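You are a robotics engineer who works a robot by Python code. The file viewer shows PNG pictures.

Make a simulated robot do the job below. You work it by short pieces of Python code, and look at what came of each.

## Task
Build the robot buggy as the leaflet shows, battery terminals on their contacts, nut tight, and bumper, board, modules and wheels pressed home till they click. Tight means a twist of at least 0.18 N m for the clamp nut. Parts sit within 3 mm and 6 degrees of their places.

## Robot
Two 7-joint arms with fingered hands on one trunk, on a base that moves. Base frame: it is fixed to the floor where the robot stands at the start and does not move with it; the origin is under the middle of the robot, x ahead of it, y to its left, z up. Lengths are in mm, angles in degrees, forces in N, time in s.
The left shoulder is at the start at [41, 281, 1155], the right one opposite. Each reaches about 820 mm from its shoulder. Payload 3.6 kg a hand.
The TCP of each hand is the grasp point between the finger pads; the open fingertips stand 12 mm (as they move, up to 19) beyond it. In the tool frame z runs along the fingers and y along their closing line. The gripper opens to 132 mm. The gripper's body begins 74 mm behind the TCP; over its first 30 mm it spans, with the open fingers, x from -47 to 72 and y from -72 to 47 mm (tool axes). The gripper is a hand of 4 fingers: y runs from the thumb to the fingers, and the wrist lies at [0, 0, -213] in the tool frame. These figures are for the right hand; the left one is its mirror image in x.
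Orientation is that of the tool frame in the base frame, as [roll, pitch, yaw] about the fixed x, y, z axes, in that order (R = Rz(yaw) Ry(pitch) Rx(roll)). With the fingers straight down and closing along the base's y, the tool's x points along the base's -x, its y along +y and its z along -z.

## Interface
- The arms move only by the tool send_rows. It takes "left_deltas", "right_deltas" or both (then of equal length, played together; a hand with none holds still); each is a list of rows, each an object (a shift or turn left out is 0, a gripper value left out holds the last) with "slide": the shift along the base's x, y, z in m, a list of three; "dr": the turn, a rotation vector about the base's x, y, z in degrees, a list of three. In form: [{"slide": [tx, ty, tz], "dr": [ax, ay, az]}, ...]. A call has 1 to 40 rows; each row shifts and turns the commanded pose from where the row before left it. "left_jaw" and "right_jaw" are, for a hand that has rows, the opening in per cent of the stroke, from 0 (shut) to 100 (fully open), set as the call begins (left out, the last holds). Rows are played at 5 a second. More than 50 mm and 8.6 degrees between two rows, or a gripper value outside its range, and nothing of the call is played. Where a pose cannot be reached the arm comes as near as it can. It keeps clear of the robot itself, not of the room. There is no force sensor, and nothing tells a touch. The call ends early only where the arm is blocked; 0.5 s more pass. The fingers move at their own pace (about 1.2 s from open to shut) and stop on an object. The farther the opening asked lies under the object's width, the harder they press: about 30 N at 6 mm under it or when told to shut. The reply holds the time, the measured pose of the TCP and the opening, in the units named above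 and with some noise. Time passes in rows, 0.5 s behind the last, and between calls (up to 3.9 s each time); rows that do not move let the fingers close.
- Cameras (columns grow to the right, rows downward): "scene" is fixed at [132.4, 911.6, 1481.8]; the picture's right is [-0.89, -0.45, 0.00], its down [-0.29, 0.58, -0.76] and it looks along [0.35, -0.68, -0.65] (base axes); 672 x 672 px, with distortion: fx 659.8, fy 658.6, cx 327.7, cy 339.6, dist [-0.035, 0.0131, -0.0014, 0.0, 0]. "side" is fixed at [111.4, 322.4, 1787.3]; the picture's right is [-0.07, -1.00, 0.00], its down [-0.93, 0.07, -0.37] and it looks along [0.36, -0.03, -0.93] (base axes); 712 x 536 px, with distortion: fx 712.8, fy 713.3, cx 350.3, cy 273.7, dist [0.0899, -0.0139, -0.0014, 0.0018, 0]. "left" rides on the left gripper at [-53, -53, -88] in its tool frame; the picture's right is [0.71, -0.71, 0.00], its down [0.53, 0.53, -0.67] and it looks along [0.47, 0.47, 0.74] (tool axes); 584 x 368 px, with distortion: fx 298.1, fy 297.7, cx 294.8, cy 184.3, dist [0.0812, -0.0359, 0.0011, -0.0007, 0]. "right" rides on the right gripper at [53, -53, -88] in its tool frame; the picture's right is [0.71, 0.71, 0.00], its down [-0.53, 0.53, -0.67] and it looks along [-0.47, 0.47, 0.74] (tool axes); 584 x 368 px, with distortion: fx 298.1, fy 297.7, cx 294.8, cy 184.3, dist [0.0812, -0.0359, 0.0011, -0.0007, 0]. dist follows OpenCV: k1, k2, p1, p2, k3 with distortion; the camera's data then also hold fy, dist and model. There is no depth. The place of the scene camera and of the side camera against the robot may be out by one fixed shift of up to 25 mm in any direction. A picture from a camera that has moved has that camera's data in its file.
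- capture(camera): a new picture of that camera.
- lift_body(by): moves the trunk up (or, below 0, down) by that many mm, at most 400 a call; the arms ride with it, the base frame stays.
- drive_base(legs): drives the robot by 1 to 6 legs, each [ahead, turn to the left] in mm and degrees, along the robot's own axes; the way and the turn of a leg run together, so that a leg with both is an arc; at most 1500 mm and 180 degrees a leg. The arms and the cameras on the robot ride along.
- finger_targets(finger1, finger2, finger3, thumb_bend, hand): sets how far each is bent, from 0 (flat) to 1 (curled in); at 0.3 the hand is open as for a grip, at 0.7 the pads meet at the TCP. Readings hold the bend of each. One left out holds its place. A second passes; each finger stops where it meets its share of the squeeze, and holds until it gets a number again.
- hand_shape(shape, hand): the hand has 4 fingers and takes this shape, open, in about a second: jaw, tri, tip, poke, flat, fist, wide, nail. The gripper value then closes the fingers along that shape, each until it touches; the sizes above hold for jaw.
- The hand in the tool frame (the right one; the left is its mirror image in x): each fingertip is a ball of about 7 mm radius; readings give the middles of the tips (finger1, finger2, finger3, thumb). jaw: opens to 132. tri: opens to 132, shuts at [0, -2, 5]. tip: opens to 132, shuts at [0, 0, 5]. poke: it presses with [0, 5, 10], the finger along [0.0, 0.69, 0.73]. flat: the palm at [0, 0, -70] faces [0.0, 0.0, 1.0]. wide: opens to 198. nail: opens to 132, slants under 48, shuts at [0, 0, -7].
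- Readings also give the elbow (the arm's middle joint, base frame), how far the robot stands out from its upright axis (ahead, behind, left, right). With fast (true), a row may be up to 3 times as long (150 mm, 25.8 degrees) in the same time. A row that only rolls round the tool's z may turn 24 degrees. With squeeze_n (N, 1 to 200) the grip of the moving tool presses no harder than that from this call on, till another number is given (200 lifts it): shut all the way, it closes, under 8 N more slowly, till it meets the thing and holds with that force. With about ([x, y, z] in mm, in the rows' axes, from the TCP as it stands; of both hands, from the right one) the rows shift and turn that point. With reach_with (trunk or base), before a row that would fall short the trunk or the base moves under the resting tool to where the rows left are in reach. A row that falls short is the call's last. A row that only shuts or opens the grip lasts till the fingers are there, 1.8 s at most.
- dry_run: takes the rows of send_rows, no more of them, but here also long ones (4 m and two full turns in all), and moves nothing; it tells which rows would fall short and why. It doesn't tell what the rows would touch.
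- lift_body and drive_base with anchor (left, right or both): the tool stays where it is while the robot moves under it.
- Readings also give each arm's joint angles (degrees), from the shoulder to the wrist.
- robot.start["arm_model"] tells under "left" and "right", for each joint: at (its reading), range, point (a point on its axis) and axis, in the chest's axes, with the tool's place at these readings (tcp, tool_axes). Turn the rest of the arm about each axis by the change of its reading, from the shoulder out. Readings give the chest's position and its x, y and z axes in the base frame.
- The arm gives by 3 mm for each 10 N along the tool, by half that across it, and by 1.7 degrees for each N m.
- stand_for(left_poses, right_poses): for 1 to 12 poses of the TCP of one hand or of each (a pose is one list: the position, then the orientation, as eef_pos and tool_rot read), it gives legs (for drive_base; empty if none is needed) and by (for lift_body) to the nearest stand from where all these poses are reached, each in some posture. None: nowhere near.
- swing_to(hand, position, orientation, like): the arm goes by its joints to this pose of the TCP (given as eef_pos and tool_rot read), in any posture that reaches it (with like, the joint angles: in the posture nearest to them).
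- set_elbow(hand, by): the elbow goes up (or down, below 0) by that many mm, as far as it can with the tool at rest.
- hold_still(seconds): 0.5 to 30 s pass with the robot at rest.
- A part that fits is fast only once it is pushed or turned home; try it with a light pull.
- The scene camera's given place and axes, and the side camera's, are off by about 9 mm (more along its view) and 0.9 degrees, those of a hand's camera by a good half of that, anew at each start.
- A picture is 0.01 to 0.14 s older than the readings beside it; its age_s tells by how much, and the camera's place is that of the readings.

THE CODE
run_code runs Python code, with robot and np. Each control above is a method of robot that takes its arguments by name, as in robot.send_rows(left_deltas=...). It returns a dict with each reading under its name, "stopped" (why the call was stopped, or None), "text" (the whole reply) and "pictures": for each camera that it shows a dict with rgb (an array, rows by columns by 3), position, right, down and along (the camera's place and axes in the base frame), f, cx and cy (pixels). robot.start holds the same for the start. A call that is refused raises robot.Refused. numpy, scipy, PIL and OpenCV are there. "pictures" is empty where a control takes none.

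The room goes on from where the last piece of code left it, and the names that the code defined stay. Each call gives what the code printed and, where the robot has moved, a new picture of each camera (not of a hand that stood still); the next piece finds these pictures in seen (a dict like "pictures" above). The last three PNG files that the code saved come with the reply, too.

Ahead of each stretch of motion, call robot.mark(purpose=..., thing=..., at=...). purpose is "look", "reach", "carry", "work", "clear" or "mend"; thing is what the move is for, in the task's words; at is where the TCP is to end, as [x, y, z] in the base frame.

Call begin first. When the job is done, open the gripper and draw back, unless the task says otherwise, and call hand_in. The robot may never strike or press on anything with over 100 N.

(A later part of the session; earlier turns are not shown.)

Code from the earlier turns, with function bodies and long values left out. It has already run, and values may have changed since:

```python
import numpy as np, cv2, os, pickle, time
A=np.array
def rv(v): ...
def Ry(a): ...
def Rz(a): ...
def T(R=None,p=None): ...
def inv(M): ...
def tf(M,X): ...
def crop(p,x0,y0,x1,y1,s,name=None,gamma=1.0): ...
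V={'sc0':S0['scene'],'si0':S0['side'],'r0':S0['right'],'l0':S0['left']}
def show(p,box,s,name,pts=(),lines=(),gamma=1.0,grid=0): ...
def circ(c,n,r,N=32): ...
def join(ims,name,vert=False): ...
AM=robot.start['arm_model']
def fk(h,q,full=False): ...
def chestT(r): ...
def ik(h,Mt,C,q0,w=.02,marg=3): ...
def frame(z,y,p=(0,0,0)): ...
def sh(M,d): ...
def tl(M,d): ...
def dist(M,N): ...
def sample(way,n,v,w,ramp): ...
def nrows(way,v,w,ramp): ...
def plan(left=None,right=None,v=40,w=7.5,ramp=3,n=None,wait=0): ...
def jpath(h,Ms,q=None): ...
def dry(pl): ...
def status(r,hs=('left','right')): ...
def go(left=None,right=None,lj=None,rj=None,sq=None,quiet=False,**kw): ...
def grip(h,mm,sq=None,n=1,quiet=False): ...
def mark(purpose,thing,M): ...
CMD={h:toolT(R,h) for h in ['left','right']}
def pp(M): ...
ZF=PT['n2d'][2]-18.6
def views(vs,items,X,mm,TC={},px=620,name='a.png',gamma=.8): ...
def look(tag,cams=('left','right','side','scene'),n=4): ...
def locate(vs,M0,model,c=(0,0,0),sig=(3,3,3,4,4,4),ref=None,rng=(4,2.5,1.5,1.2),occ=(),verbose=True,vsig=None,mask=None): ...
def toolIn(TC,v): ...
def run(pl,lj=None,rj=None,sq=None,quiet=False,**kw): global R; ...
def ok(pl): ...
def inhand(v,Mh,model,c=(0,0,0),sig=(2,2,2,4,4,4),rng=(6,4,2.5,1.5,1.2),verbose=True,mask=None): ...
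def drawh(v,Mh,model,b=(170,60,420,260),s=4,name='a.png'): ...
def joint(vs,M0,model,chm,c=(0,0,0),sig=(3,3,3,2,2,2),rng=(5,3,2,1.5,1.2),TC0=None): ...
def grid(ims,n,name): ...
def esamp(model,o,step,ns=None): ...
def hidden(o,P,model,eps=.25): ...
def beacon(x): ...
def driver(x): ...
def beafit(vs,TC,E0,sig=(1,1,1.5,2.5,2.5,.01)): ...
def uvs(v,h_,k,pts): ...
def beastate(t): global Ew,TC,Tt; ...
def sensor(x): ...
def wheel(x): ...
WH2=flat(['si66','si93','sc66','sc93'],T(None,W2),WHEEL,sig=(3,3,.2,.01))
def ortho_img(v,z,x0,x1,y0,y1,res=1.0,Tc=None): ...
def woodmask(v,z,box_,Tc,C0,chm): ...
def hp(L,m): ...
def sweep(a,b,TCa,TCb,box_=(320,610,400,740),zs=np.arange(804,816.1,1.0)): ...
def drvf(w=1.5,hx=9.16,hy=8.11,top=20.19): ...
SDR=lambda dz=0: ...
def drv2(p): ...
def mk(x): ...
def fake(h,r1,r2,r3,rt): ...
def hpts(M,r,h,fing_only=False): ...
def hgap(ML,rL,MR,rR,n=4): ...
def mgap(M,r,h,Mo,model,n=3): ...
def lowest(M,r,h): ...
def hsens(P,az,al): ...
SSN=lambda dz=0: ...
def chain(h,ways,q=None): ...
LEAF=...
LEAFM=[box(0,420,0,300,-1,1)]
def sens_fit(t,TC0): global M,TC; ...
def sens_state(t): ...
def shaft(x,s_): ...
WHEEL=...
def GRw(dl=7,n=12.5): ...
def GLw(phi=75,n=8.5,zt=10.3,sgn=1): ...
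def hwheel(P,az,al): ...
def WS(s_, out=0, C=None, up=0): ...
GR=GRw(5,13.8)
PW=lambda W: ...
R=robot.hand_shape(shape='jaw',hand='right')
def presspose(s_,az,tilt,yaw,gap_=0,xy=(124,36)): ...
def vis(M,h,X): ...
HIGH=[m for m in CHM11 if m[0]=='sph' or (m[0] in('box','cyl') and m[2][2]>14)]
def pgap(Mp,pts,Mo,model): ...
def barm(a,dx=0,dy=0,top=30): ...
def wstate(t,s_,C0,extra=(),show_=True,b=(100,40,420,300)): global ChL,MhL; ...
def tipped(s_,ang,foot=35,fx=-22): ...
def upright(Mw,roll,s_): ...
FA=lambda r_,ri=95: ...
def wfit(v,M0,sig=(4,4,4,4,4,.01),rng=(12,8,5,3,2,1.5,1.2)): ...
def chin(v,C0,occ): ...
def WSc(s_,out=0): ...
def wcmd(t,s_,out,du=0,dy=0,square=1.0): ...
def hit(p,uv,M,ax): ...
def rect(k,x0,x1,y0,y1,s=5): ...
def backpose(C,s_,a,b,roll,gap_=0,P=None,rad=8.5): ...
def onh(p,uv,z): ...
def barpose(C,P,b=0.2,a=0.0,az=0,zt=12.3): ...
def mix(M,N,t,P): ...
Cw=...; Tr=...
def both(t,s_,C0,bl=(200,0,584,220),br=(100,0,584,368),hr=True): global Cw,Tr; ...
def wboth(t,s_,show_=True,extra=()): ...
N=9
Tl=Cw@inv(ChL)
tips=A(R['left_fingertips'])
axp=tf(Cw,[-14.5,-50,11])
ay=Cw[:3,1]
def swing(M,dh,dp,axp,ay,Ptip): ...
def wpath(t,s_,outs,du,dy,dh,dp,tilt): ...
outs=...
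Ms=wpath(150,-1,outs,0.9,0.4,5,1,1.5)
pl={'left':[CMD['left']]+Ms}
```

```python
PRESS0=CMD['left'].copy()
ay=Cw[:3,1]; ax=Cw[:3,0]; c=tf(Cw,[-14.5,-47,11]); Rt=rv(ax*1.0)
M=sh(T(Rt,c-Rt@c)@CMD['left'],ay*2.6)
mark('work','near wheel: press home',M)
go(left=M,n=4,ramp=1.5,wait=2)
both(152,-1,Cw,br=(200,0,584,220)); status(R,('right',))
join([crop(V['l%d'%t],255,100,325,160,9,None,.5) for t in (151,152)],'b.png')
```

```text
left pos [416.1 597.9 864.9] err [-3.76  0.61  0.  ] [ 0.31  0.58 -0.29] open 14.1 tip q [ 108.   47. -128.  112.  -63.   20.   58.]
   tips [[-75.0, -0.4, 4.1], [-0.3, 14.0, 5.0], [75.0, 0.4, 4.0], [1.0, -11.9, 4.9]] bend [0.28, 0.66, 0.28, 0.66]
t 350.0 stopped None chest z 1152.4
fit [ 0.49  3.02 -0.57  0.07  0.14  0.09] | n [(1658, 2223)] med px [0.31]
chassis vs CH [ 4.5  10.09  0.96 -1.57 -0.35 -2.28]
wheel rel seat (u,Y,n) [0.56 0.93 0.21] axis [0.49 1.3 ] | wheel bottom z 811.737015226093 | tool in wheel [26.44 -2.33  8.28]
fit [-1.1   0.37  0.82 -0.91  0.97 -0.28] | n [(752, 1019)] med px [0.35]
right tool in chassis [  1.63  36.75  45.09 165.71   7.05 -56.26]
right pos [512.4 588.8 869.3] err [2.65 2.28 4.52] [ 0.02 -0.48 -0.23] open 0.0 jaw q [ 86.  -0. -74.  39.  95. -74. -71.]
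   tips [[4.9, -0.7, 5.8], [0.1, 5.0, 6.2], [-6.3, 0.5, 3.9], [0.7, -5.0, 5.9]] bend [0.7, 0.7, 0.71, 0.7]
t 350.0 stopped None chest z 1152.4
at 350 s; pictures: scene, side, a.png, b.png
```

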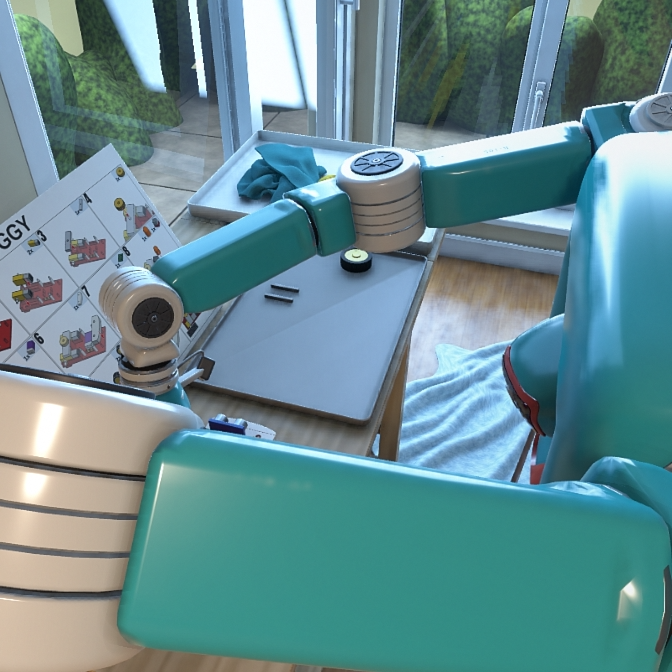

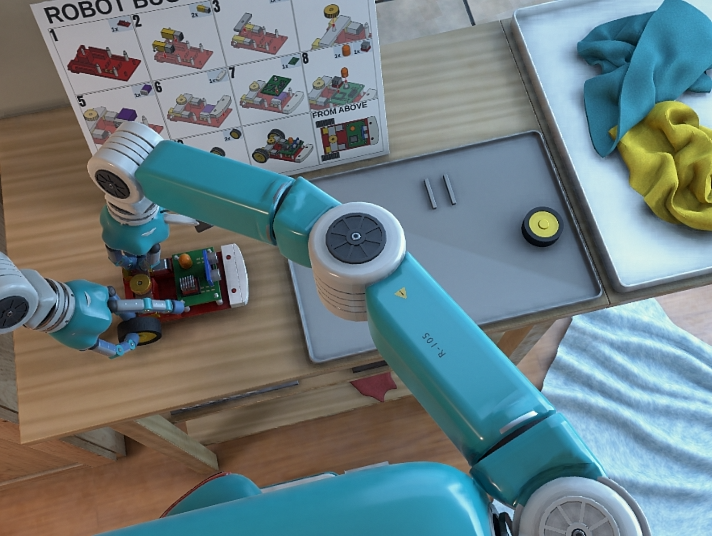

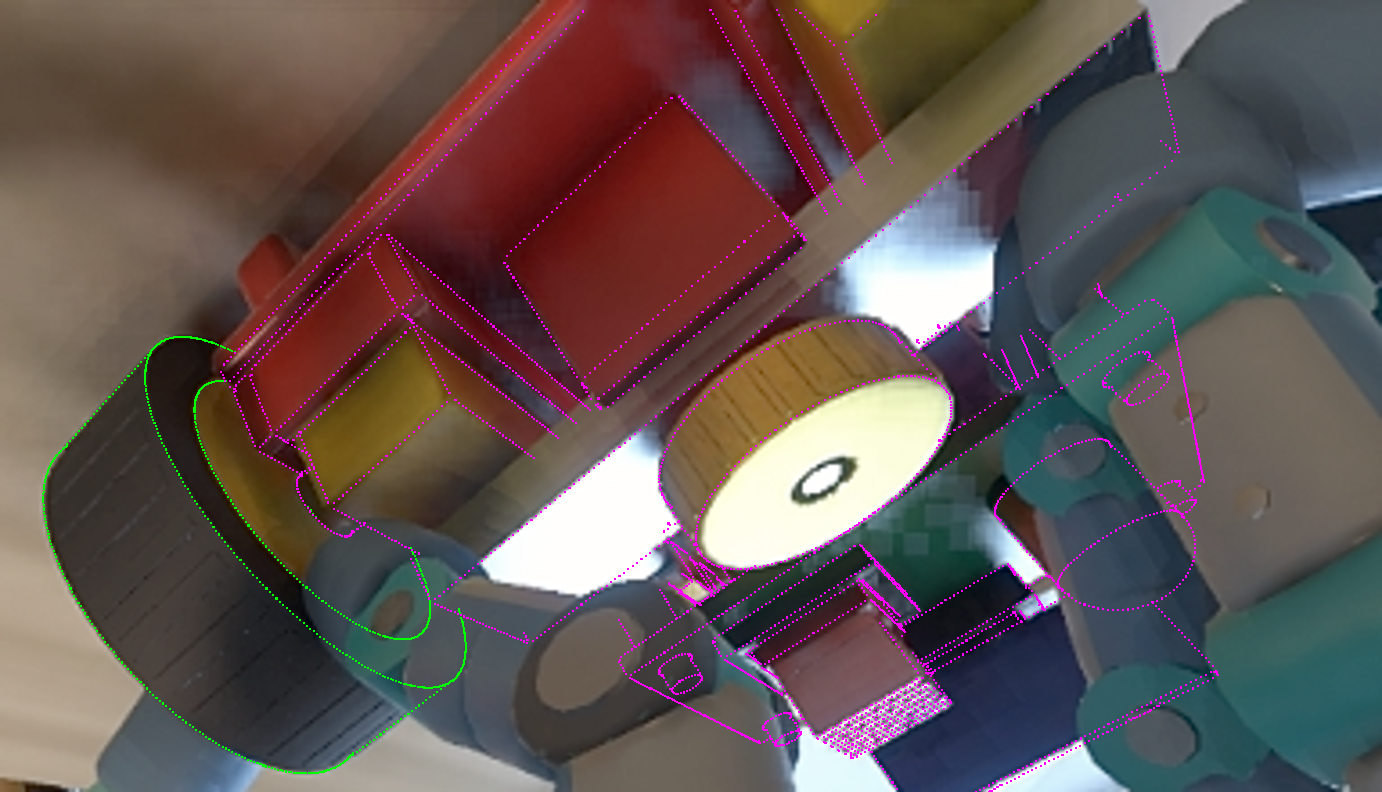

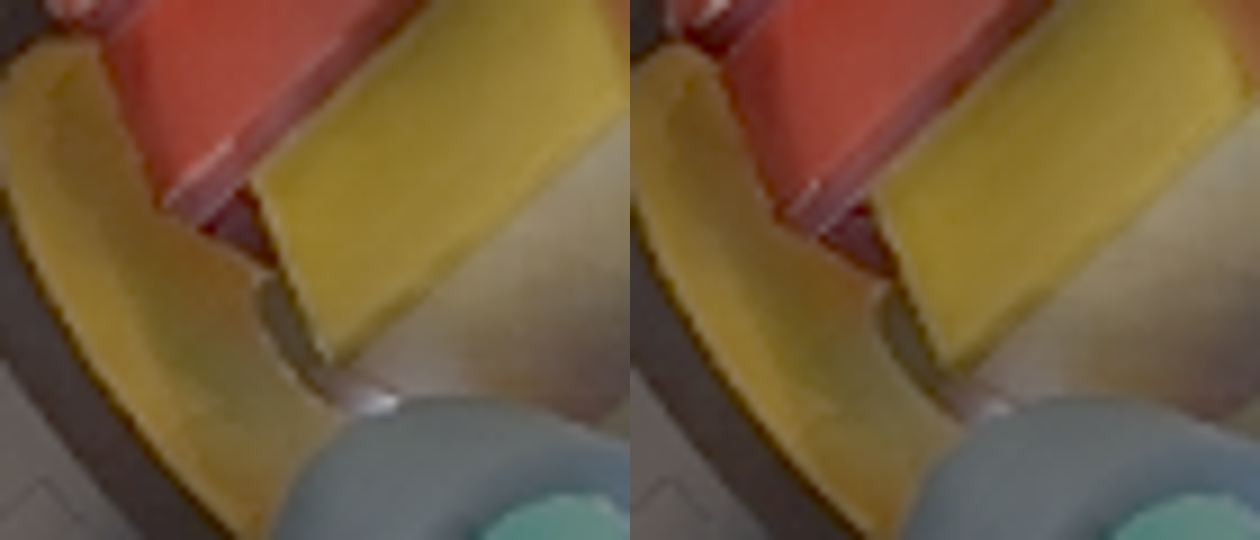

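```python
ay=Cw[:3,1]; ax=Cw[:3,0]; c=tf(Cw,[-14.5,-47,11]); Rt=rv(-ax*2.7)
M=sh(T(Rt,c-Rt@c)@CMD['left'],-ay*6.0)
mark('work','near wheel: light pull',M)
go(left=M,n=5,ramp=1.5,wait=1)
both(153,-1,Cw,br=(200,0,584,220)); status(R,('right',))
join([crop(V['l%d'%t],255,100,325,160,9,None,.5) for t in (152,153)],'b.png')
```

```text
left pos [415.7 598.2 864.3] err [ 0.54  1.56 -1.  ] [-0.04 -0.25  0.1 ] open 14.4 tip q [ 106.   49. -126.  111.  -60.   23.   55.]
   tips [[-75.0, -0.4, 4.1], [-0.3, 14.0, 5.0], [75.0, 0.4, 4.0], [-0.2, -13.7, 5.4]] bend [0.28, 0.66, 0.28, 0.66]
t 351.3 stopped None chest z 1152.4
fit [ 0.76 -1.62  1.39 -0.66  0.    0.1 ] | n [(1628, 2186)] med px [0.35]
chassis vs CH [ 5.12  8.25  2.01 -2.24 -0.34 -2.18]
wheel rel seat (u,Y,n) [0.24 0.82 0.52] axis [0.36 1.38] | wheel bottom z 813.1174693423634 | tool in wheel [26.97 -2.31  8.51]
fit [-1.32  0.86 -0.66  0.19  0.12  0.11] | n [(728, 994)] med px [0.31]
right tool in chassis [  1.72  37.25  44.33 166.3    6.16 -56.64]
right pos [512.4 588.8 869.2] err [2.65 2.28 4.42] [ 0.03 -0.34 -0.12] open 0.0 jaw q [ 86.  -0. -74.  39.  95. -74. -71.]
   tips [[4.9, -0.7, 5.8], [0.1, 5.0, 6.2], [-6.3, 0.5, 3.9], [0.7, -5.0, 5.9]] bend [0.7, 0.7, 0.71, 0.7]
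t 351.3 stopped None chest z 1152.4
at 351 s; pictures: scene, side, a.png, b.png
```

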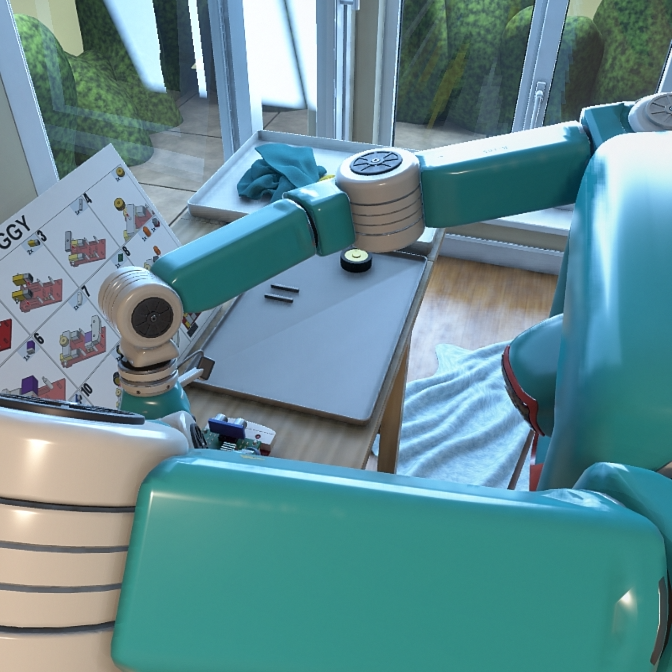

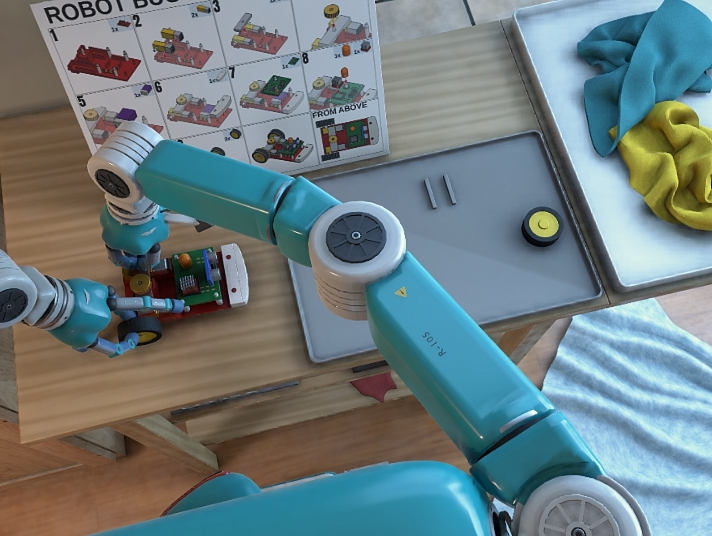

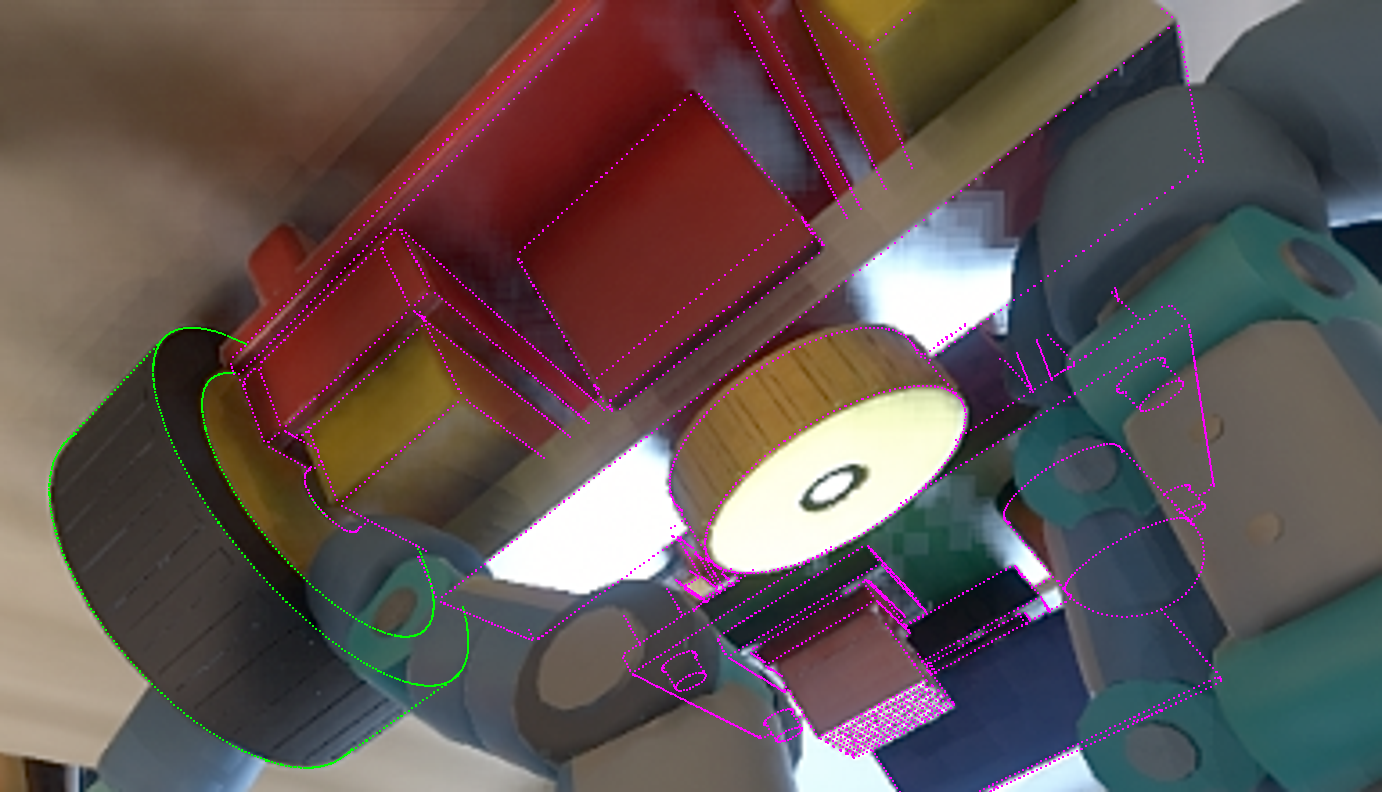

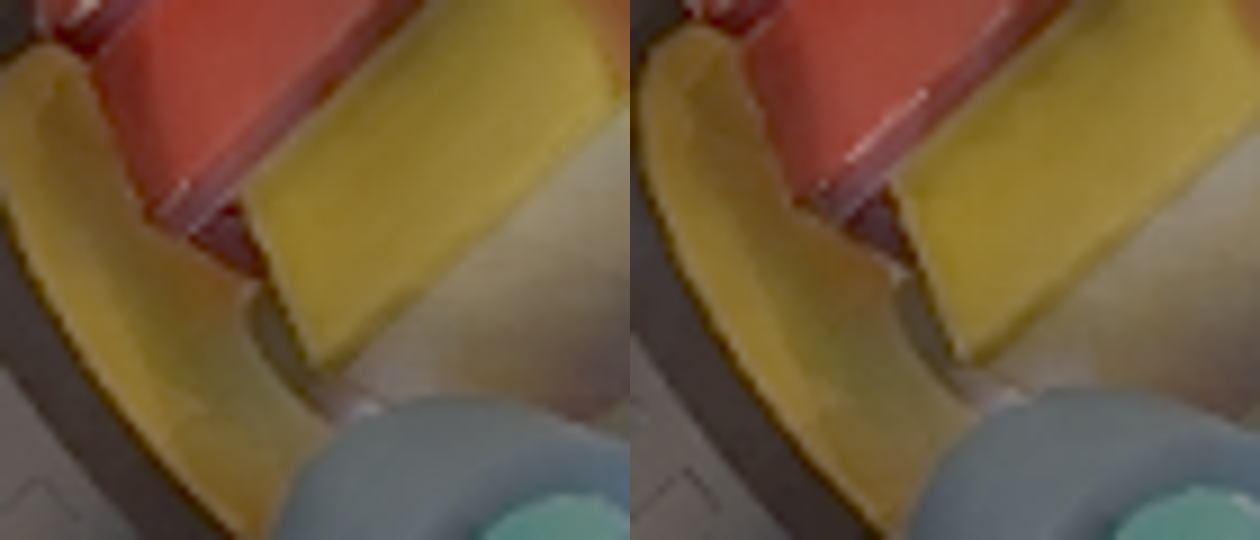

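```python
HW=hwheel([462,435,950],100,40)
print(HW.round(2)); print(GR.round(2)); print(pp(WH2)); print(PW(WH2).round(2)); print(WSc(1,0).round(2))
G2=frame([-1,0,0],[0,0,1],[26.5,-6.5,9.77])
C=chestT(R); qL=A(R['left_joint angles'])
def sols(h,M,C,n=40,seed=0):
    rg=A(AM[h]['range']); rs=np.random.RandomState(seed); out=[]
    for i in range(n):
        q0=A(R[h+'_joint angles']).copy(); q0[4]=rs.uniform(-160,160); q0[5]=rs.uniform(-100,100); q0[6]=rs.uniform(-170,170)
        q,e=ik(h,M,C,q0,w=.002)
        if e<.5:
            q,e=ik(h,M,C,np.r_[A(R[h+'_joint angles'])[:4],q[4:]],w=.02)
            if e<.5 and not any(np.abs(q[4:]-o[4:]).max()<40 for o in out): out.append(q)
    return out
for lean in (0,8):
    Wf=Cw@WSc(1,12)
    MF=Wf@T(Rz(0))@G2
    Ml=Cw@frame(Ry(lean)@A([0,0,-1.]),[0,1,0],[-20,46.8+12+9.8,37])
    print(lean,pp(Ml),[q.round(0) for q in sols('left',Ml,C,20)])
print(pp(MF))
```

```text
[[ -0.13  -0.98   0.11 460.91]
 [  0.75  -0.17  -0.63 441.2 ]
 [  0.64   0.     0.77 942.49]
 [  0.     0.     0.     1.  ]]
[[ 0.7   0.7   0.09 -0.44]
 [ 0.71 -0.71  0.    0.  ]
 [ 0.06  0.06 -1.   18.78]
 [ 0.    0.    0.    1.  ]]
[533.02  13.83 813.39   0.     0.    -0.  ]
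[[ -0.17  -0.98   0.   533.02]
 [  0.98  -0.17   0.    13.83]
 [  0.     0.     1.   813.06]
 [  0.     0.     0.     1.  ]]
[[  0.    1.    0.  -14.4]
 [  0.    0.    1.   46.8]
 [  1.    0.    0.   11. ]
 [  0.    0.    0.    1. ]]
0 [ 539.44  611.81  861.67 -177.76    0.34   98.03] [array([ 100.,   28., -117.,   68.,  123.,  -58.,   46.]), array([  97.,   29., -110.,   68.,  -64.,   62., -132.])]
8 [ 539.44  611.81  861.67 -177.74   -7.65   97.72] [array([ 101.,   23., -118.,   64.,  120.,  -65.,   49.]), array([  98.,   24., -112.,   65.,  -67.,   68., -129.])]
[ 539.3   612.7   862.17 -177.76    0.34   98.03]
at 351 s; pictures: none, as the robot has not moved
```

```python
Wf=Cw@WSc(1,14); MF=Wf@G2
def pathq(h,way,q0,v=40,w=7.5):
    n=nrows(way,v,w,3); S=sample(way,n,v,w,3); return S,jpath(h,S,q0)
for P,az,al in(([462,435,950],100,40),([462,435,950],80,40),([462,435,950],120,40),([462,435,950],100,55),([440,460,960],120,55),([440,460,960],130,45)):
    W=hwheel(P,az,al); ML2=W@G2
    up1=sh(CMD['left'],[0,0,45])
    S,J=pathq('left',[CMD['left'],up1,ML2],qL)
    S2,J2=pathq('left',[ML2,sh(MF,[0,0,70]),MF],J[-1,:7])
    print(P,az,al,'rows',len(S),len(S2),'maxe',J[:,7].max().round(1),J2[:,7].max().round(1),'q hand-over',J[-1,:7].round(0),'far',J2[-1,:7].round(0),'min|j6|',np.abs(J[:,5]).min().round(0),np.abs(J2[:,5]).min().round(0))
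```

```text
[462, 435, 950] 100 40 rows 18 19 maxe 0.0 88.0 q hand-over [ 105.   43. -113.  104.  -10.   14.  104.] far [ 109.   25. -146.   72.    1.   39.  171.] min|j6| 14.0 10.0
[462, 435, 950] 80 40 rows 16 21 maxe 0.0 87.7 q hand-over [ 100.   38. -107.   86.  -11.   41.   91.] far [ 109.   25. -146.   72.    1.   39.  171.] min|j6| 23.0 25.0
[462, 435, 950] 120 40 rows 20 17 maxe 0.0 88.5 q hand-over [ 113.   41. -121.  117.   -3.  -13.  116.] far [ 109.   25. -146.   72.    1.   39.  171.] min|j6| 1.0 2.0
[462, 435, 950] 100 55 rows 17 18 maxe 0.0 87.9 q hand-over [ 121.   33. -124.  100.  -13.   20.  120.] far [ 109.   25. -146.   72.    1.   39.  171.] min|j6| 20.0 19.0
[440, 460, 960] 120 55 rows 20 16 maxe 0.0 88.5 q hand-over [ 133.   33. -133.  117.   -3.   -0.  132.] far [ 109.   25. -146.   72.    1.   39.  171.] min|j6| 0.0 0.0
[440, 460, 960] 130 45 rows 21 16 maxe 0.0 88.8 q hand-over [ 126.   38. -128.  126.    5.  -22.  125.] far [ 109.   25. -146.   72.    1.   39.  171.] min|j6| 1.0 2.0
at 351 s; pictures: none, as the robot has not moved
```

```python
rLopen=fake('left',95,23,95,23); rLshut=fake('left',75,13.5,75,13.5)
print(rLopen['left_fingertips'])
try: rLo=FA(23); rLs=FA(13.5,75); print(rLo['left_fingertips'],rLs['left_fingertips'])
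except Exception as e: print(e)
rRs=fake('right',31.5,31.5,31.5,31.5); rRo=fake('right',36,36,36,36)
qR=A(R['right_joint angles'])
for ang in (-10,-15,-20,-25):
    GR2=T(Rz(ang))@GR
    print(ang,'open',hgap(G2,rLo,GR2,rRs,3),'shut',hgap(G2,rLs,GR2,rRs,2),'retreat',min(hgap(G2,rLs,tl(GR2,[0,0,-d]),rRo,1)[0][1] for d in (0,5,10,15,20,30)),'approach',min(hgap(tl(G2,[0,0,-d]),rLo,GR2,rRs,1)[0][1] for d in (0,5,10,15,20,30)))
```

```text
[[-95, 0, -8.0], [0, 23, 5.0], [95, 0, -8.0], [0, -23, 5.0]]
[[-95, 0, -8.0], [0, 23, 5.0], [95, 0, -8.0], [0, -23, 5.0]] [[-75, 0, 4.2], [0, 13.5, 5.0], [75, 0, 4.2], [0, -13.5, 5.0]]
-10 open [('Lf2-Rf2', 7.0), ('Lf2-Rf1', 11.7), ('Lth-Rf2', 18.6)] shut [('Lf2-Rf2', 4.6), ('Lf2-Rf1', 9.7)] retreat 6.7 approach 7.0
-15 open [('Lf2-Rf2', 8.9), ('Lf2-Rf1', 9.3), ('Lth-Rf2', 19.7)] shut [('Lf2-Rf2', 6.4), ('Lf2-Rf1', 7.8)] retreat 8.4 approach 8.5
-20 open [('Lf2-Rf1', 6.3), ('Lf2-Rf2', 10.8), ('Lth-Rf1', 19.4)] shut [('Lf2-Rf1', 5.2), ('Lf2-Rf2', 8.3)] retreat 5.5 approach 5.8
-25 open [('Lf2-Rf1', 3.3), ('Lf2-Rf2', 12.8), ('Lth-Rf1', 18.3)] shut [('Lf2-Rf1', 2.3), ('Lf2-Rf2', 10.2)] retreat 2.6 approach 3.0
at 351 s; pictures: none, as the robot has not moved
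```

```python
GR2=T(Rz(-15))@GR
qF=A([101,23,-118,64,121,-62,48.])
MFu=sh(MF,[0,0,75]); qFu,e=ik('left',MFu,C,qF); print('far up',qFu.round(0),e)
def yawW(a): return T(Rz(a),[WH2[0,3],WH2[1,3],ZF])
for P,az,al in(([450,440,960],120,45),([450,440,960],130,45),([440,460,960],130,50),([470,420,960],130,50),([470,420,950],120,55),([470,440,950],135,55),([480,440,950],145,55)):
    W=hwheel(P,az,al); ML2=W@G2; MR2=W@GR2
    S,J=pathq('left',[CMD['left'],sh(CMD['left'],[0,0,45]),tl(ML2,[0,0,-45]),ML2],qL)
    best=None
    for a in range(-180,180,15):
        Mp=yawW(a)@GR2; c=dist(CMD['right'],Mp)[1]*.6+dist(Mp,MR2)[1]
        if best is None or c<best[0]: best=(c,a,Mp)
    S3,J3=pathq('right',[CMD['right'],sh(best[2],[0,0,60]),best[2],sh(best[2],[0,0,60]),MR2],qR)
    print(P,az,al,'L',len(S),J[:,7].max().round(1),J[-1,:7].round(0),'| R yaw',best[1],round(dist(CMD['right'],best[2])[1]),round(dist(best[2],MR2)[1]),J3[:,7].max().round(1),J3[-1,:7].round(0),'| turn to far',round(dist(ML2,MFu)[1]))
```

```text
far up [ 107.   32. -114.   71.  125.  -65.   46.] 0.0018517066572748247
[450, 440, 960] 120 45 L 21 0.0 [ 123.   38. -126.  118.   -3.  -10.  123.] | R yaw 150 44 54 0.0 [ 72.  47. -69.  95. 126. -57.  -4.] | turn to far 81
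[450, 440, 960] 130 45 L 22 0.0 [ 127.   34. -128.  123.    5.  -21.  128.] | R yaw 165 30 56 0.0 [ 74.  43. -70.  87. 130. -67. -15.] | turn to far 73
[440, 460, 960] 130 50 L 22 0.0 [ 132.   33. -133.  123.    4.  -15.  132.] | R yaw 165 30 60 0.0 [ 73.  40. -69.  85. 133. -65. -17.] | turn to far 71
[470, 420, 960] 130 50 L 22 0.0 [ 133.   26. -131.  113.    7.  -11.  135.] | R yaw 165 30 60 0.0 [ 72.  44. -69.  80. 136. -71. -23.] | turn to far 71
[470, 420, 950] 120 55 L 21 0.0 [ 130.   25. -131.  107.   -2.    3.  135.] | R yaw 165 30 70 0.0 [ 67.  48. -68.  87. 138. -60. -20.] | turn to far 76
[470, 440, 950] 135 55 L 23 0.0 [ 137.   22. -136.  113.    9.   -7.  141.] | R yaw 165 30 62 0.0 [ 71.  36. -68.  70. 139. -78. -31.] | turn to far 64
[480, 440, 950] 145 55 L 24 0.0 [ 140.   17. -137.  112.   19.  -10.  145.] | R yaw -180 18 64 0.0 [ 76.  28. -70.  53. 140. -92. -40.] | turn to far 56
at 351 s; pictures: none, as the robot has not moved
```

```python
HW=hwheel([450,440,960],130,45); ML2=HW@G2; MR2=HW@GR2; MP2=yawW(165)@GR2
S,J=pathq('left',[CMD['left'],sh(CMD['left'],[0,0,45]),tl(ML2,[0,0,-45]),ML2],qL)
S2,J2=pathq('left',[ML2,MFu,MF],J[-1,:7]); print(J2.round(0)[::2])
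print(J.round(0)[::3])
way=[CMD['left'],sh(CMD['left'],[0,0,45]),tl(ML2,[0,0,-45]),ML2,MFu,MF]
print(dry({'left':way}))
print(dry({'right':[CMD['right'],sh(CMD['right'],[0,0,50]),sh(MP2,[0,0,60]),MP2,sh(MP2,[0,0,60]),MR2]}))
```

```text
[[ 127.   34. -128.  123.    5.  -21.  128.    0.]
 [ 129.   33. -130.  121.   10.  -17.  130.    0.]
 [ 135.   28. -138.  115.   20.   -7.  136.    0.]
 [ 138.   20. -146.  107.   15.    7.  155.    0.]
 [ 132.   24. -146.   97.    1.   20.  171.   26.]
 [ 124.   27. -146.   85.    1.   35.  171.   62.]
 [ 116.   28. -146.   73.    1.   45.  171.   89.]
 [ 110.   26. -146.   72.    1.   40.  171.   86.]]
[[ 106.   48. -126.  110.  -60.   23.   55.    0.]
 [ 110.   53. -123.  113.  -56.   28.   57.    0.]
 [ 112.   53. -124.  115.  -47.   22.   71.    0.]
 [ 116.   52. -127.  118.  -38.   13.   86.    0.]
 [ 122.   49. -130.  122.  -27.    2.  100.    0.]
 [ 127.   46. -132.  126.  -13.   -8.  113.    0.]
 [ 132.   42. -130.  129.    3.  -17.  125.    0.]
 [ 127.   34. -128.  123.    5.  -21.  128.    0.]]
left hand would fall short: row 4, 5 (row 4: the arm would meet the other arm; short by 115.0 mm and 45.0 degrees; the last pose is in reach with the trunk moved by -200.0 mm; with reach_with the robot looks for a place from which the rows are in reach)
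left fingertips at the last pose, as now bent (base frame): [[551.0, 539.0, 859.0], [555.0, 616.0, 857.0], [530.0, 688.0, 858.0], [528.0, 612.0, 858.0]]
every row is in reach
right fingertips at the last pose, as now bent (base frame): [[449.0, 440.0, 964.0], [456.0, 444.0, 963.0], [459.0, 438.0, 959.0], [451.0, 436.0, 959.0]]
at 351 s; pictures: scene, side
```

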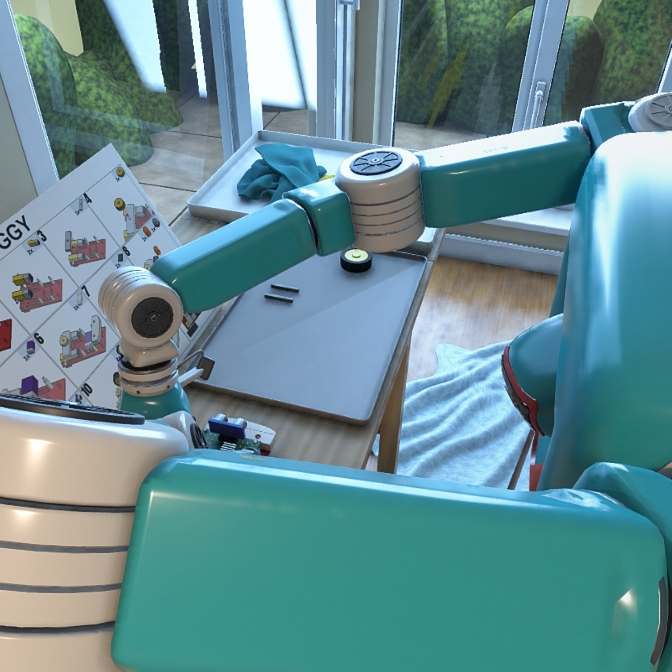

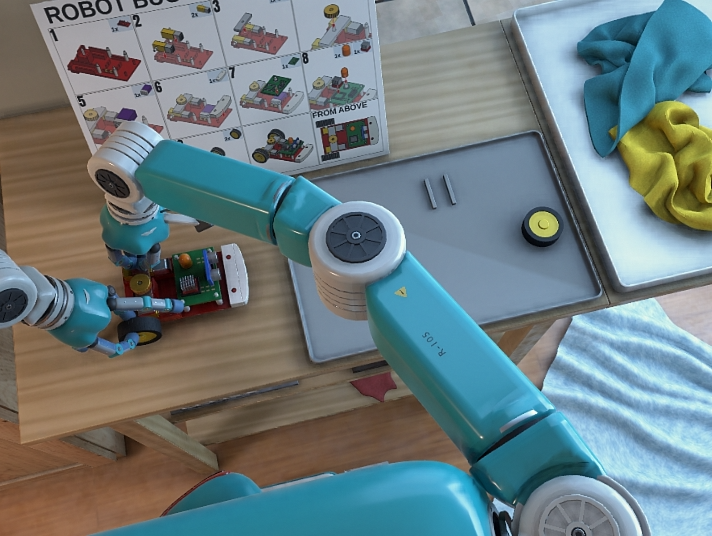

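```python
qH=J[-1,:7]
for t in np.linspace(0,1,9):
    q=qH+(qFu-qH)*t; M=C@fk('left',q); print(round(t,2),M[:3,3].round(0),'z',M[:3,2].round(2),'y',M[:3,1].round(2),round(dist(M,ML2)[1]),round(dist(M,MFu)[1]))
```

```text
0.0 [443. 459. 979.] z [ 0.45 -0.54 -0.71] y [ 0.45 -0.54  0.71] 0 73
0.12 [502. 478. 986.] z [ 0.6  -0.43 -0.68] y [ 0.5  -0.45  0.74] 12 68
0.25 [549. 508. 989.] z [ 0.69 -0.28 -0.67] y [ 0.57 -0.38  0.73] 23 62
0.38 [580. 545. 986.] z [ 0.7  -0.11 -0.7 ] y [ 0.65 -0.29  0.7 ] 34 55
0.5 [594. 581. 976.] z [ 0.65  0.04 -0.76] y [ 0.75 -0.2   0.63] 44 47
0.62 [593. 609. 963.] z [ 0.52  0.15 -0.84] y [ 0.85 -0.1   0.52] 53 37
0.75 [581. 625. 949.] z [ 0.35  0.18 -0.92] y [0.93 0.01 0.36] 61 26
0.88 [561. 626. 939.] z [ 0.15  0.12 -0.98] y [0.98 0.1  0.17] 68 14
1.0 [541. 613. 937.] z [-0.04 -0.01 -1.  ] y [ 0.99  0.14 -0.04] 73 0
at 351 s; pictures: none, as the robot has not moved
```

```python
ay=Cw[:3,1]
L0=sh(CMD['left'],ay*1.5); L1=sh(L0,[-2,4,45]); R1=sh(CMD['right'],[3,-6,48])
plA={'left':[CMD['left'],L0,L0,L0]+sample([L0,L1],5,20,7.5,2)[1:],'right':[CMD['right']]*4+sample([CMD['right'],R1],5,20,7.5,2)[1:]}
LW=tl(ML2,[0,0,-50]); RP=sh(MP2,[0,0,55])
SR=sample([R1,T(mix(R1,RP,.25,[530,440,945])[:3,:3],[530,440,945]),RP],19,40,7.5,3)
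SL=sample([L1,sh(mix(L1,LW,.3,L1[:3,3]),[-8,-10,55]),LW],19,40,7.5,3)
print(max(dist(a,b)[0] for a,b in zip(SR[:-1],SR[1:])),max(dist(a,b)[1] for a,b in zip(SL[:-1],SL[1:])))
rR68=fake('right',40,40,40,40)
for a,b in zip(plA['left'][3:],plA['right'][3:]): print(mgap(a,FA(21),'left',Cw,HIGH,1),hgap(a,FA(21),b,R,1))
for a,b in list(zip(SL,SR))[::2]: print(mgap(a,FA(21),'left',Cw,HIGH,1)[0][:2],mgap(b,rR68,'right',Cw,HIGH,1)[0][:2],hgap(a,FA(21),b,rR68,1),mgap(b,rR68,'right',LEAF,LEAFM,1)[0][:2])
```

```text
35.09390057085793 7.161946353074737
[(1.3, 'th0', [-21.0, -34.0, 31.0])] [('Lth-Rf2', 10.0)]
[(3.8, 'th0', [-21.0, -34.0, 36.0])] [('Lth-Rf2', 10.8)]
[(12.5, 'th0', [-22.0, -35.0, 47.0])] [('Lth-Rf2', 12.8)]
[(24.8, 'th0', [-23.0, -36.0, 61.0])] [('Lth-Rf2', 15.3)]
[(34.9, 'th0', [-24.0, -37.0, 72.0])] [('Lth-Rf2', 17.6)]
[(38.6, 'th0', [-25.0, -37.0, 76.0])] [('Lth-Rf2', 18.5)]
(38.6, 'th0') (30.9, 'f10') [('Lth-Rf2', 10.5)] (104.7, 'f30')
(45.9, 'th0') (30.0, 'f10') [('Lf3-Rf1', 30.4)] (108.1, 'f30')
(64.3, 'th0') (40.5, 'f10') [('Lf3-Rf2', 27.5)] (116.1, 'f30')
(82.7, 'th0') (60.3, 'f20') [('Lf3-Rf2', 74.3)] (122.9, 'f30')
(91.0, 'th0') (99.7, 'f20') [('Lf3-Rf2', 141.7)] (126.7, 'f30')
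(98.1, 'th0') (158.8, 'f20') [('Lf3-Rf2', 211.6)] (130.3, 'f30')
(101.7, 'th0') (221.6, 'f22') [('Lf2-Rf2', 267.7)] (134.1, 'f30')
(106.2, 'th0') (284.5, 'f22') [('Lf2-Rf2', 316.8)] (145.1, 'f30')
(110.4, 'th0') (349.5, 'f22') [('Lf2-Rf2', 368.6)] (182.4, 'f30')
(114.2, 'th0') (398.1, 'f22') [('Lf1-Rf2', 398.3)] (220.4, 'f30')
at 351 s; pictures: none, as the robot has not moved
```

```python
mark('clear','near wheel and buggy',L1)
run(plA,lj=26,quiet=True)
if not R['stopped']:
    mark('reach','second wheel',RP)
    pl={'left':SL,'right':SR}
    run(pl,lj=34,rj=68)
    look(154)
    print(pp(WH2))
    W2,TC=locate(['r154'],T(None,[WH2[0,3],WH2[1,3],ZF]),WHEEL,sig=(4,4,1.5,.3,.3,.01),rng=(8,5,3,2,1.5))
    print(pp(W2), 'in tool',pp(inv(toolIn(TC,'r154'))@W2))
    views(['r154'],[(W2,WHEEL)],W2[:3,3],50,TC)
```

```text
left pos [ 420.1  485.8 1012.6] err [-0.09  0.17 -1.47] [-0.08 -0.06 -0.1 ] open 32.8 tip q [ 135.   42. -130.  130.    5.  -18.  129.]
   tips [[-96.2, -0.5, -9.8], [0.4, 22.9, 5.9], [95.0, -0.2, -8.3], [0.2, -23.4, 5.3]] bend [0.05, 0.59, 0.06, 0.6]
right pos [536.1  14.5 883.3] err [ 2.7   0.88 -3.54] [-0.07 -0.26 -0.1 ] open 67.7 jaw q [ 64.  82. -74.  91.  99. -76. -75.]
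   tips [[40.7, 0.1, 4.8], [0.6, 40.8, 4.9], [-40.6, 0.0, 5.3], [0.3, -41.0, 4.6]] bend [0.49, 0.49, 0.5, 0.49]
t 358.0 stopped None chest z 1147.8
[533.02  13.83 813.39   0.     0.    -0.  ]
fit [-0.2  -0.13  0.38  0.19 -0.13  0.   -0.   -0.    0.  ] | n [(469, 472)] med px [0.24]
[532.82  13.7  813.44   0.19  -0.13  -0.  ] in tool [  -1.96   -2.71   70.16  177.94    4.04 -165.21]
at 358 s; pictures: scene, right, left, side, a.png
```

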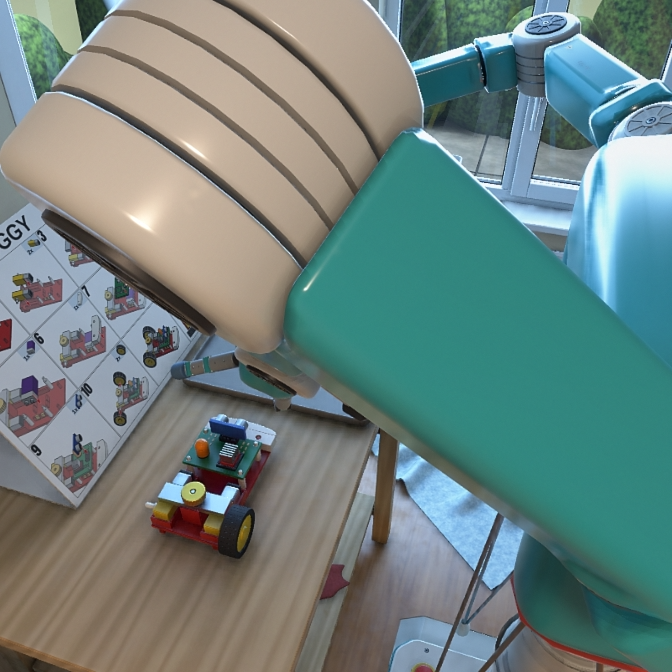

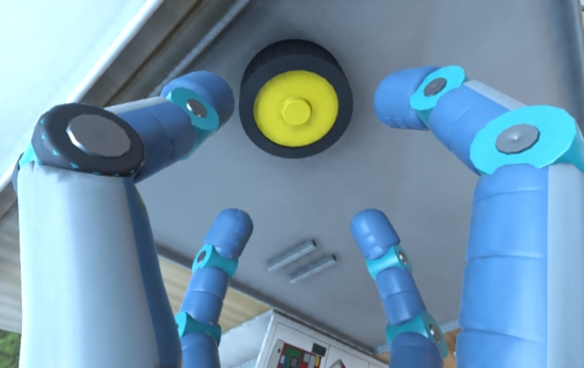

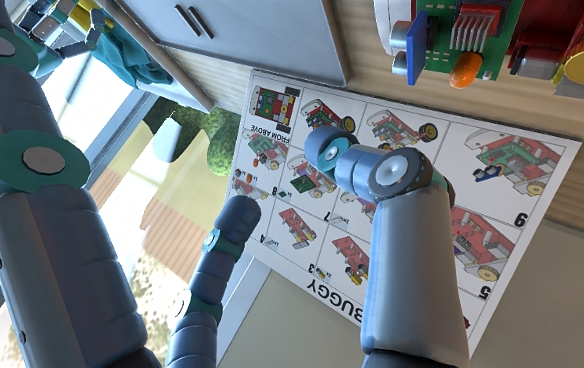

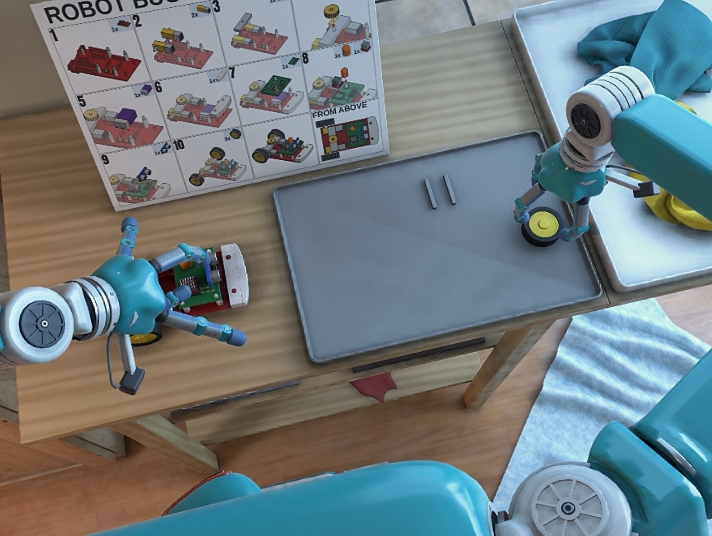

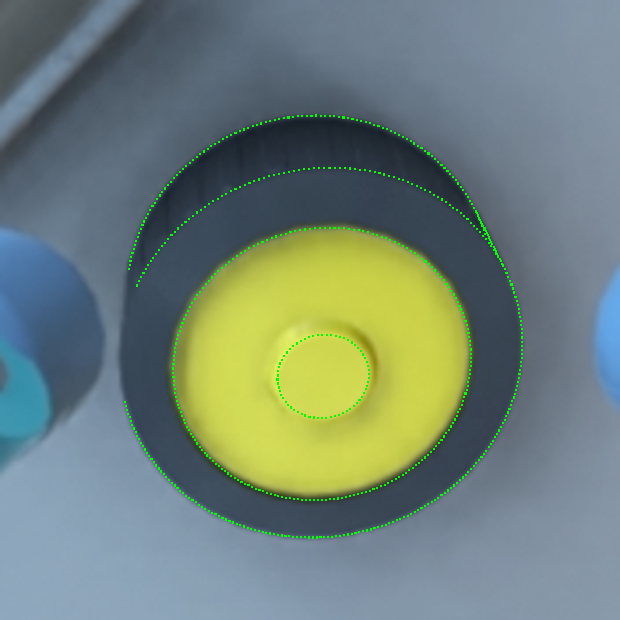

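```python
p=V['r154']
a=crop(p,60,0,330,200,4,None,.8); b=crop(V['si147'],500,160,620,270,7,None,.8)
ps=V['si147']; 
im=show(ps,(500,160,620,270),7,None,lines=[circ([532.8,13.7,813+z],[0,0,1],r) for z,r in((13,50),(13,41))],gamma=.8)
im2=show(p,(60,0,330,200),4,None,lines=[circ([532.8,13.7,813+z],[0,0,1],r) for z,r in((13,50),(0,50))],gamma=.8)
join([im2,im],'a.png')
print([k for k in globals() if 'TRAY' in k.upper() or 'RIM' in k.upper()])
```

```text
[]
at 358 s; pictures: a.png
```

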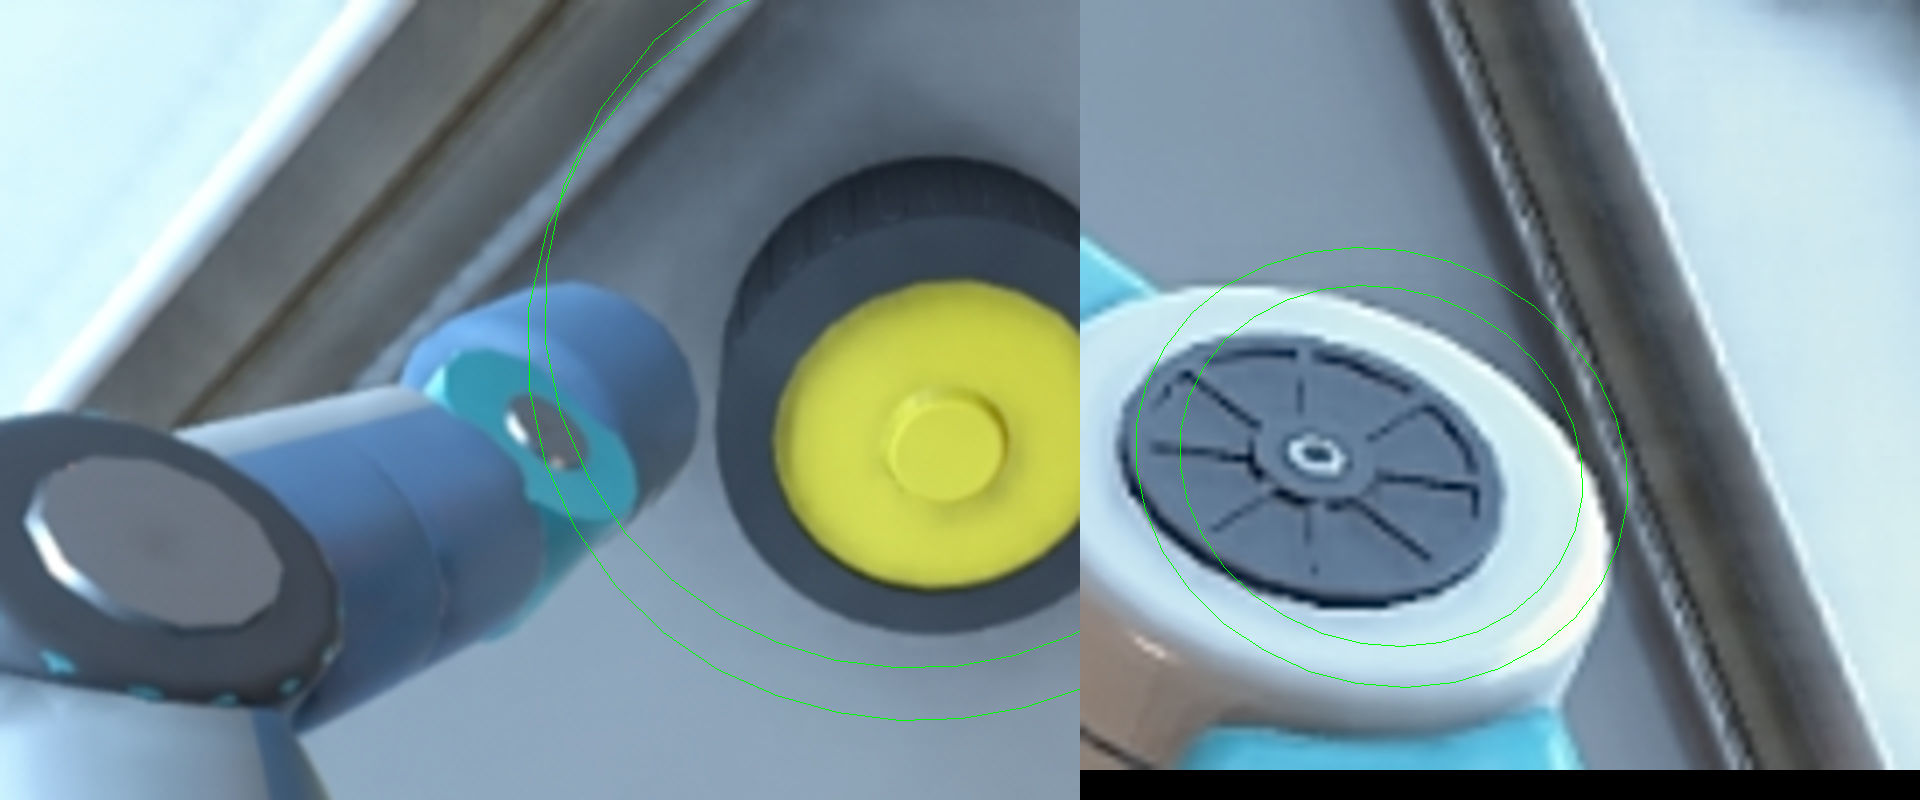

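```python
for a in (125,195): print(a,dist(yawW(a)@GR2,MR2)[1])
MP=T(Rz(195),[532.9-1.3,13.7-.4,ZF+.8])@GR2
print(pp(MP),[np.degrees(np.arctan2(*(tf(MP,t)-MP[:3,3])[[1,0]])).round(0) for t in A(R['right_fingertips'])])
pl=plan(right=[sh(MP,[0,0,18]),MP],v=14,w=7.5,ramp=2.5); print(len(pl['right']))
mark('reach','second wheel',MP)
run(pl,rj=64)
look(155,('right',))
W2,TC=locate(['r155'],W2,WHEEL,sig=(4,4,3,.3,.3,.01),rng=(8,5,3,2,1.5))
print(pp(W2),'tips in wheel',tf(inv(W2)@toolIn(TC,'r155'),A(R['right_fingertips'])).round(1))
```

```text
125 45.262581986453505
195 77.6266724842754
[ 532.04   13.3   832.64  176.46   -3.53 -134.89] [np.float64(-135.0), np.float64(136.0), np.float64(46.0), np.float64(-46.0)]
9
right pos [534.3  12.7 831. ] err [ 2.26 -0.6  -1.64] [-0.   -0.05 -0.31] open 63.4 jaw q [  62.   78.  -78.   88.   95.  -72. -104.]
   tips [[37.5, -0.6, 5.0], [-0.6, 38.1, 4.8], [-38.8, -0.5, 5.3], [0.3, -37.9, 5.2]] bend [0.51, 0.51, 0.5, 0.51]
t 359.9 stopped None chest z 1145.5
fit [-0.76 -0.36 -0.35 -0.21  0.09  0.   -0.   -0.   -0.  ] | n [(602, 647)] med px [0.25]
[532.06  13.34 813.08  -0.02  -0.04  -0.  ] tips in wheel [[-25.4 -28.   14.1]
 [-25.6  26.3  14.3]
 [ 28.4  25.8   9.1]
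 [ 27.  -28.3   9.2]]
at 360 s; pictures: scene, right, side
```

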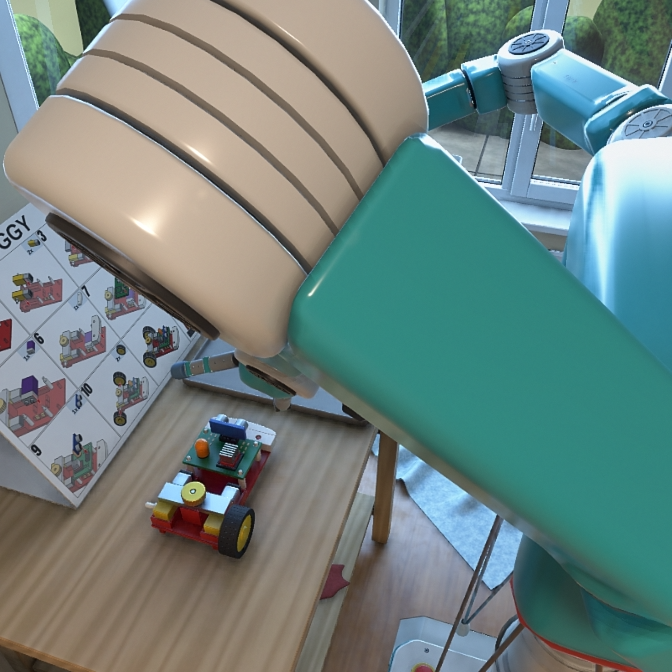

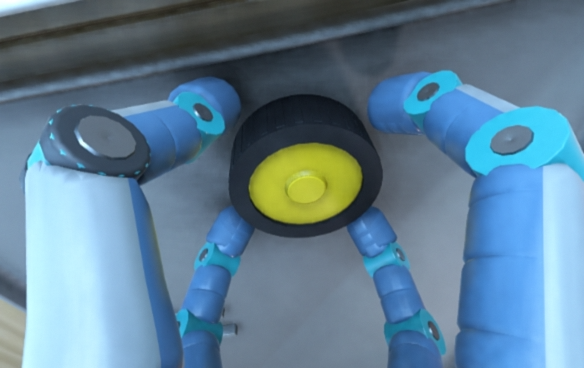

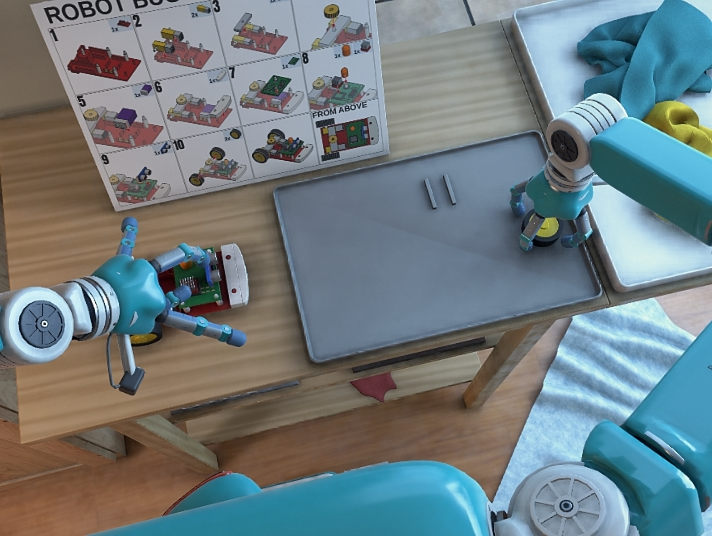

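```python
grip('right',0,sq=20)
look(156,('right',))
MhR=inv(toolIn(TC,'r155'))@T(Rz(195),W2[:3,3])
out=inhand('r156',MhR,WHEEL,sig=(3,3,2,3,3,.01))
MhR=out if isinstance(out,np.ndarray) else out[0]
print('tool in wheel',pp(inv(MhR)),'plan',pp(GR2))
drawh('r156',MhR,WHEEL)
```

```text
right pos [534.3  12.7 831. ] err [ 2.26 -0.6  -1.64] [-0.   -0.05 -0.31] open 51.2 jaw q [  62.   78.  -78.   88.   95.  -72. -104.]
   tips [[30.9, -0.1, 3.8], [0.6, 31.8, 4.3], [-31.4, -0.3, 4.7], [0.2, -30.6, 4.8]] bend [0.56, 0.55, 0.55, 0.55]
t 361.3 stopped None chest z 1145.5
fit [-0.26  0.03  1.17 -0.41 -0.76  0.  ] | n [(455, 504)] med px [0.27]
tool in wheel [ -0.28   1.23  15.61 177.2   -3.06  29.84] plan [ -0.42   0.11  18.78 176.46  -3.53  30.11]
at 361 s; pictures: scene, right, side, a.png
```

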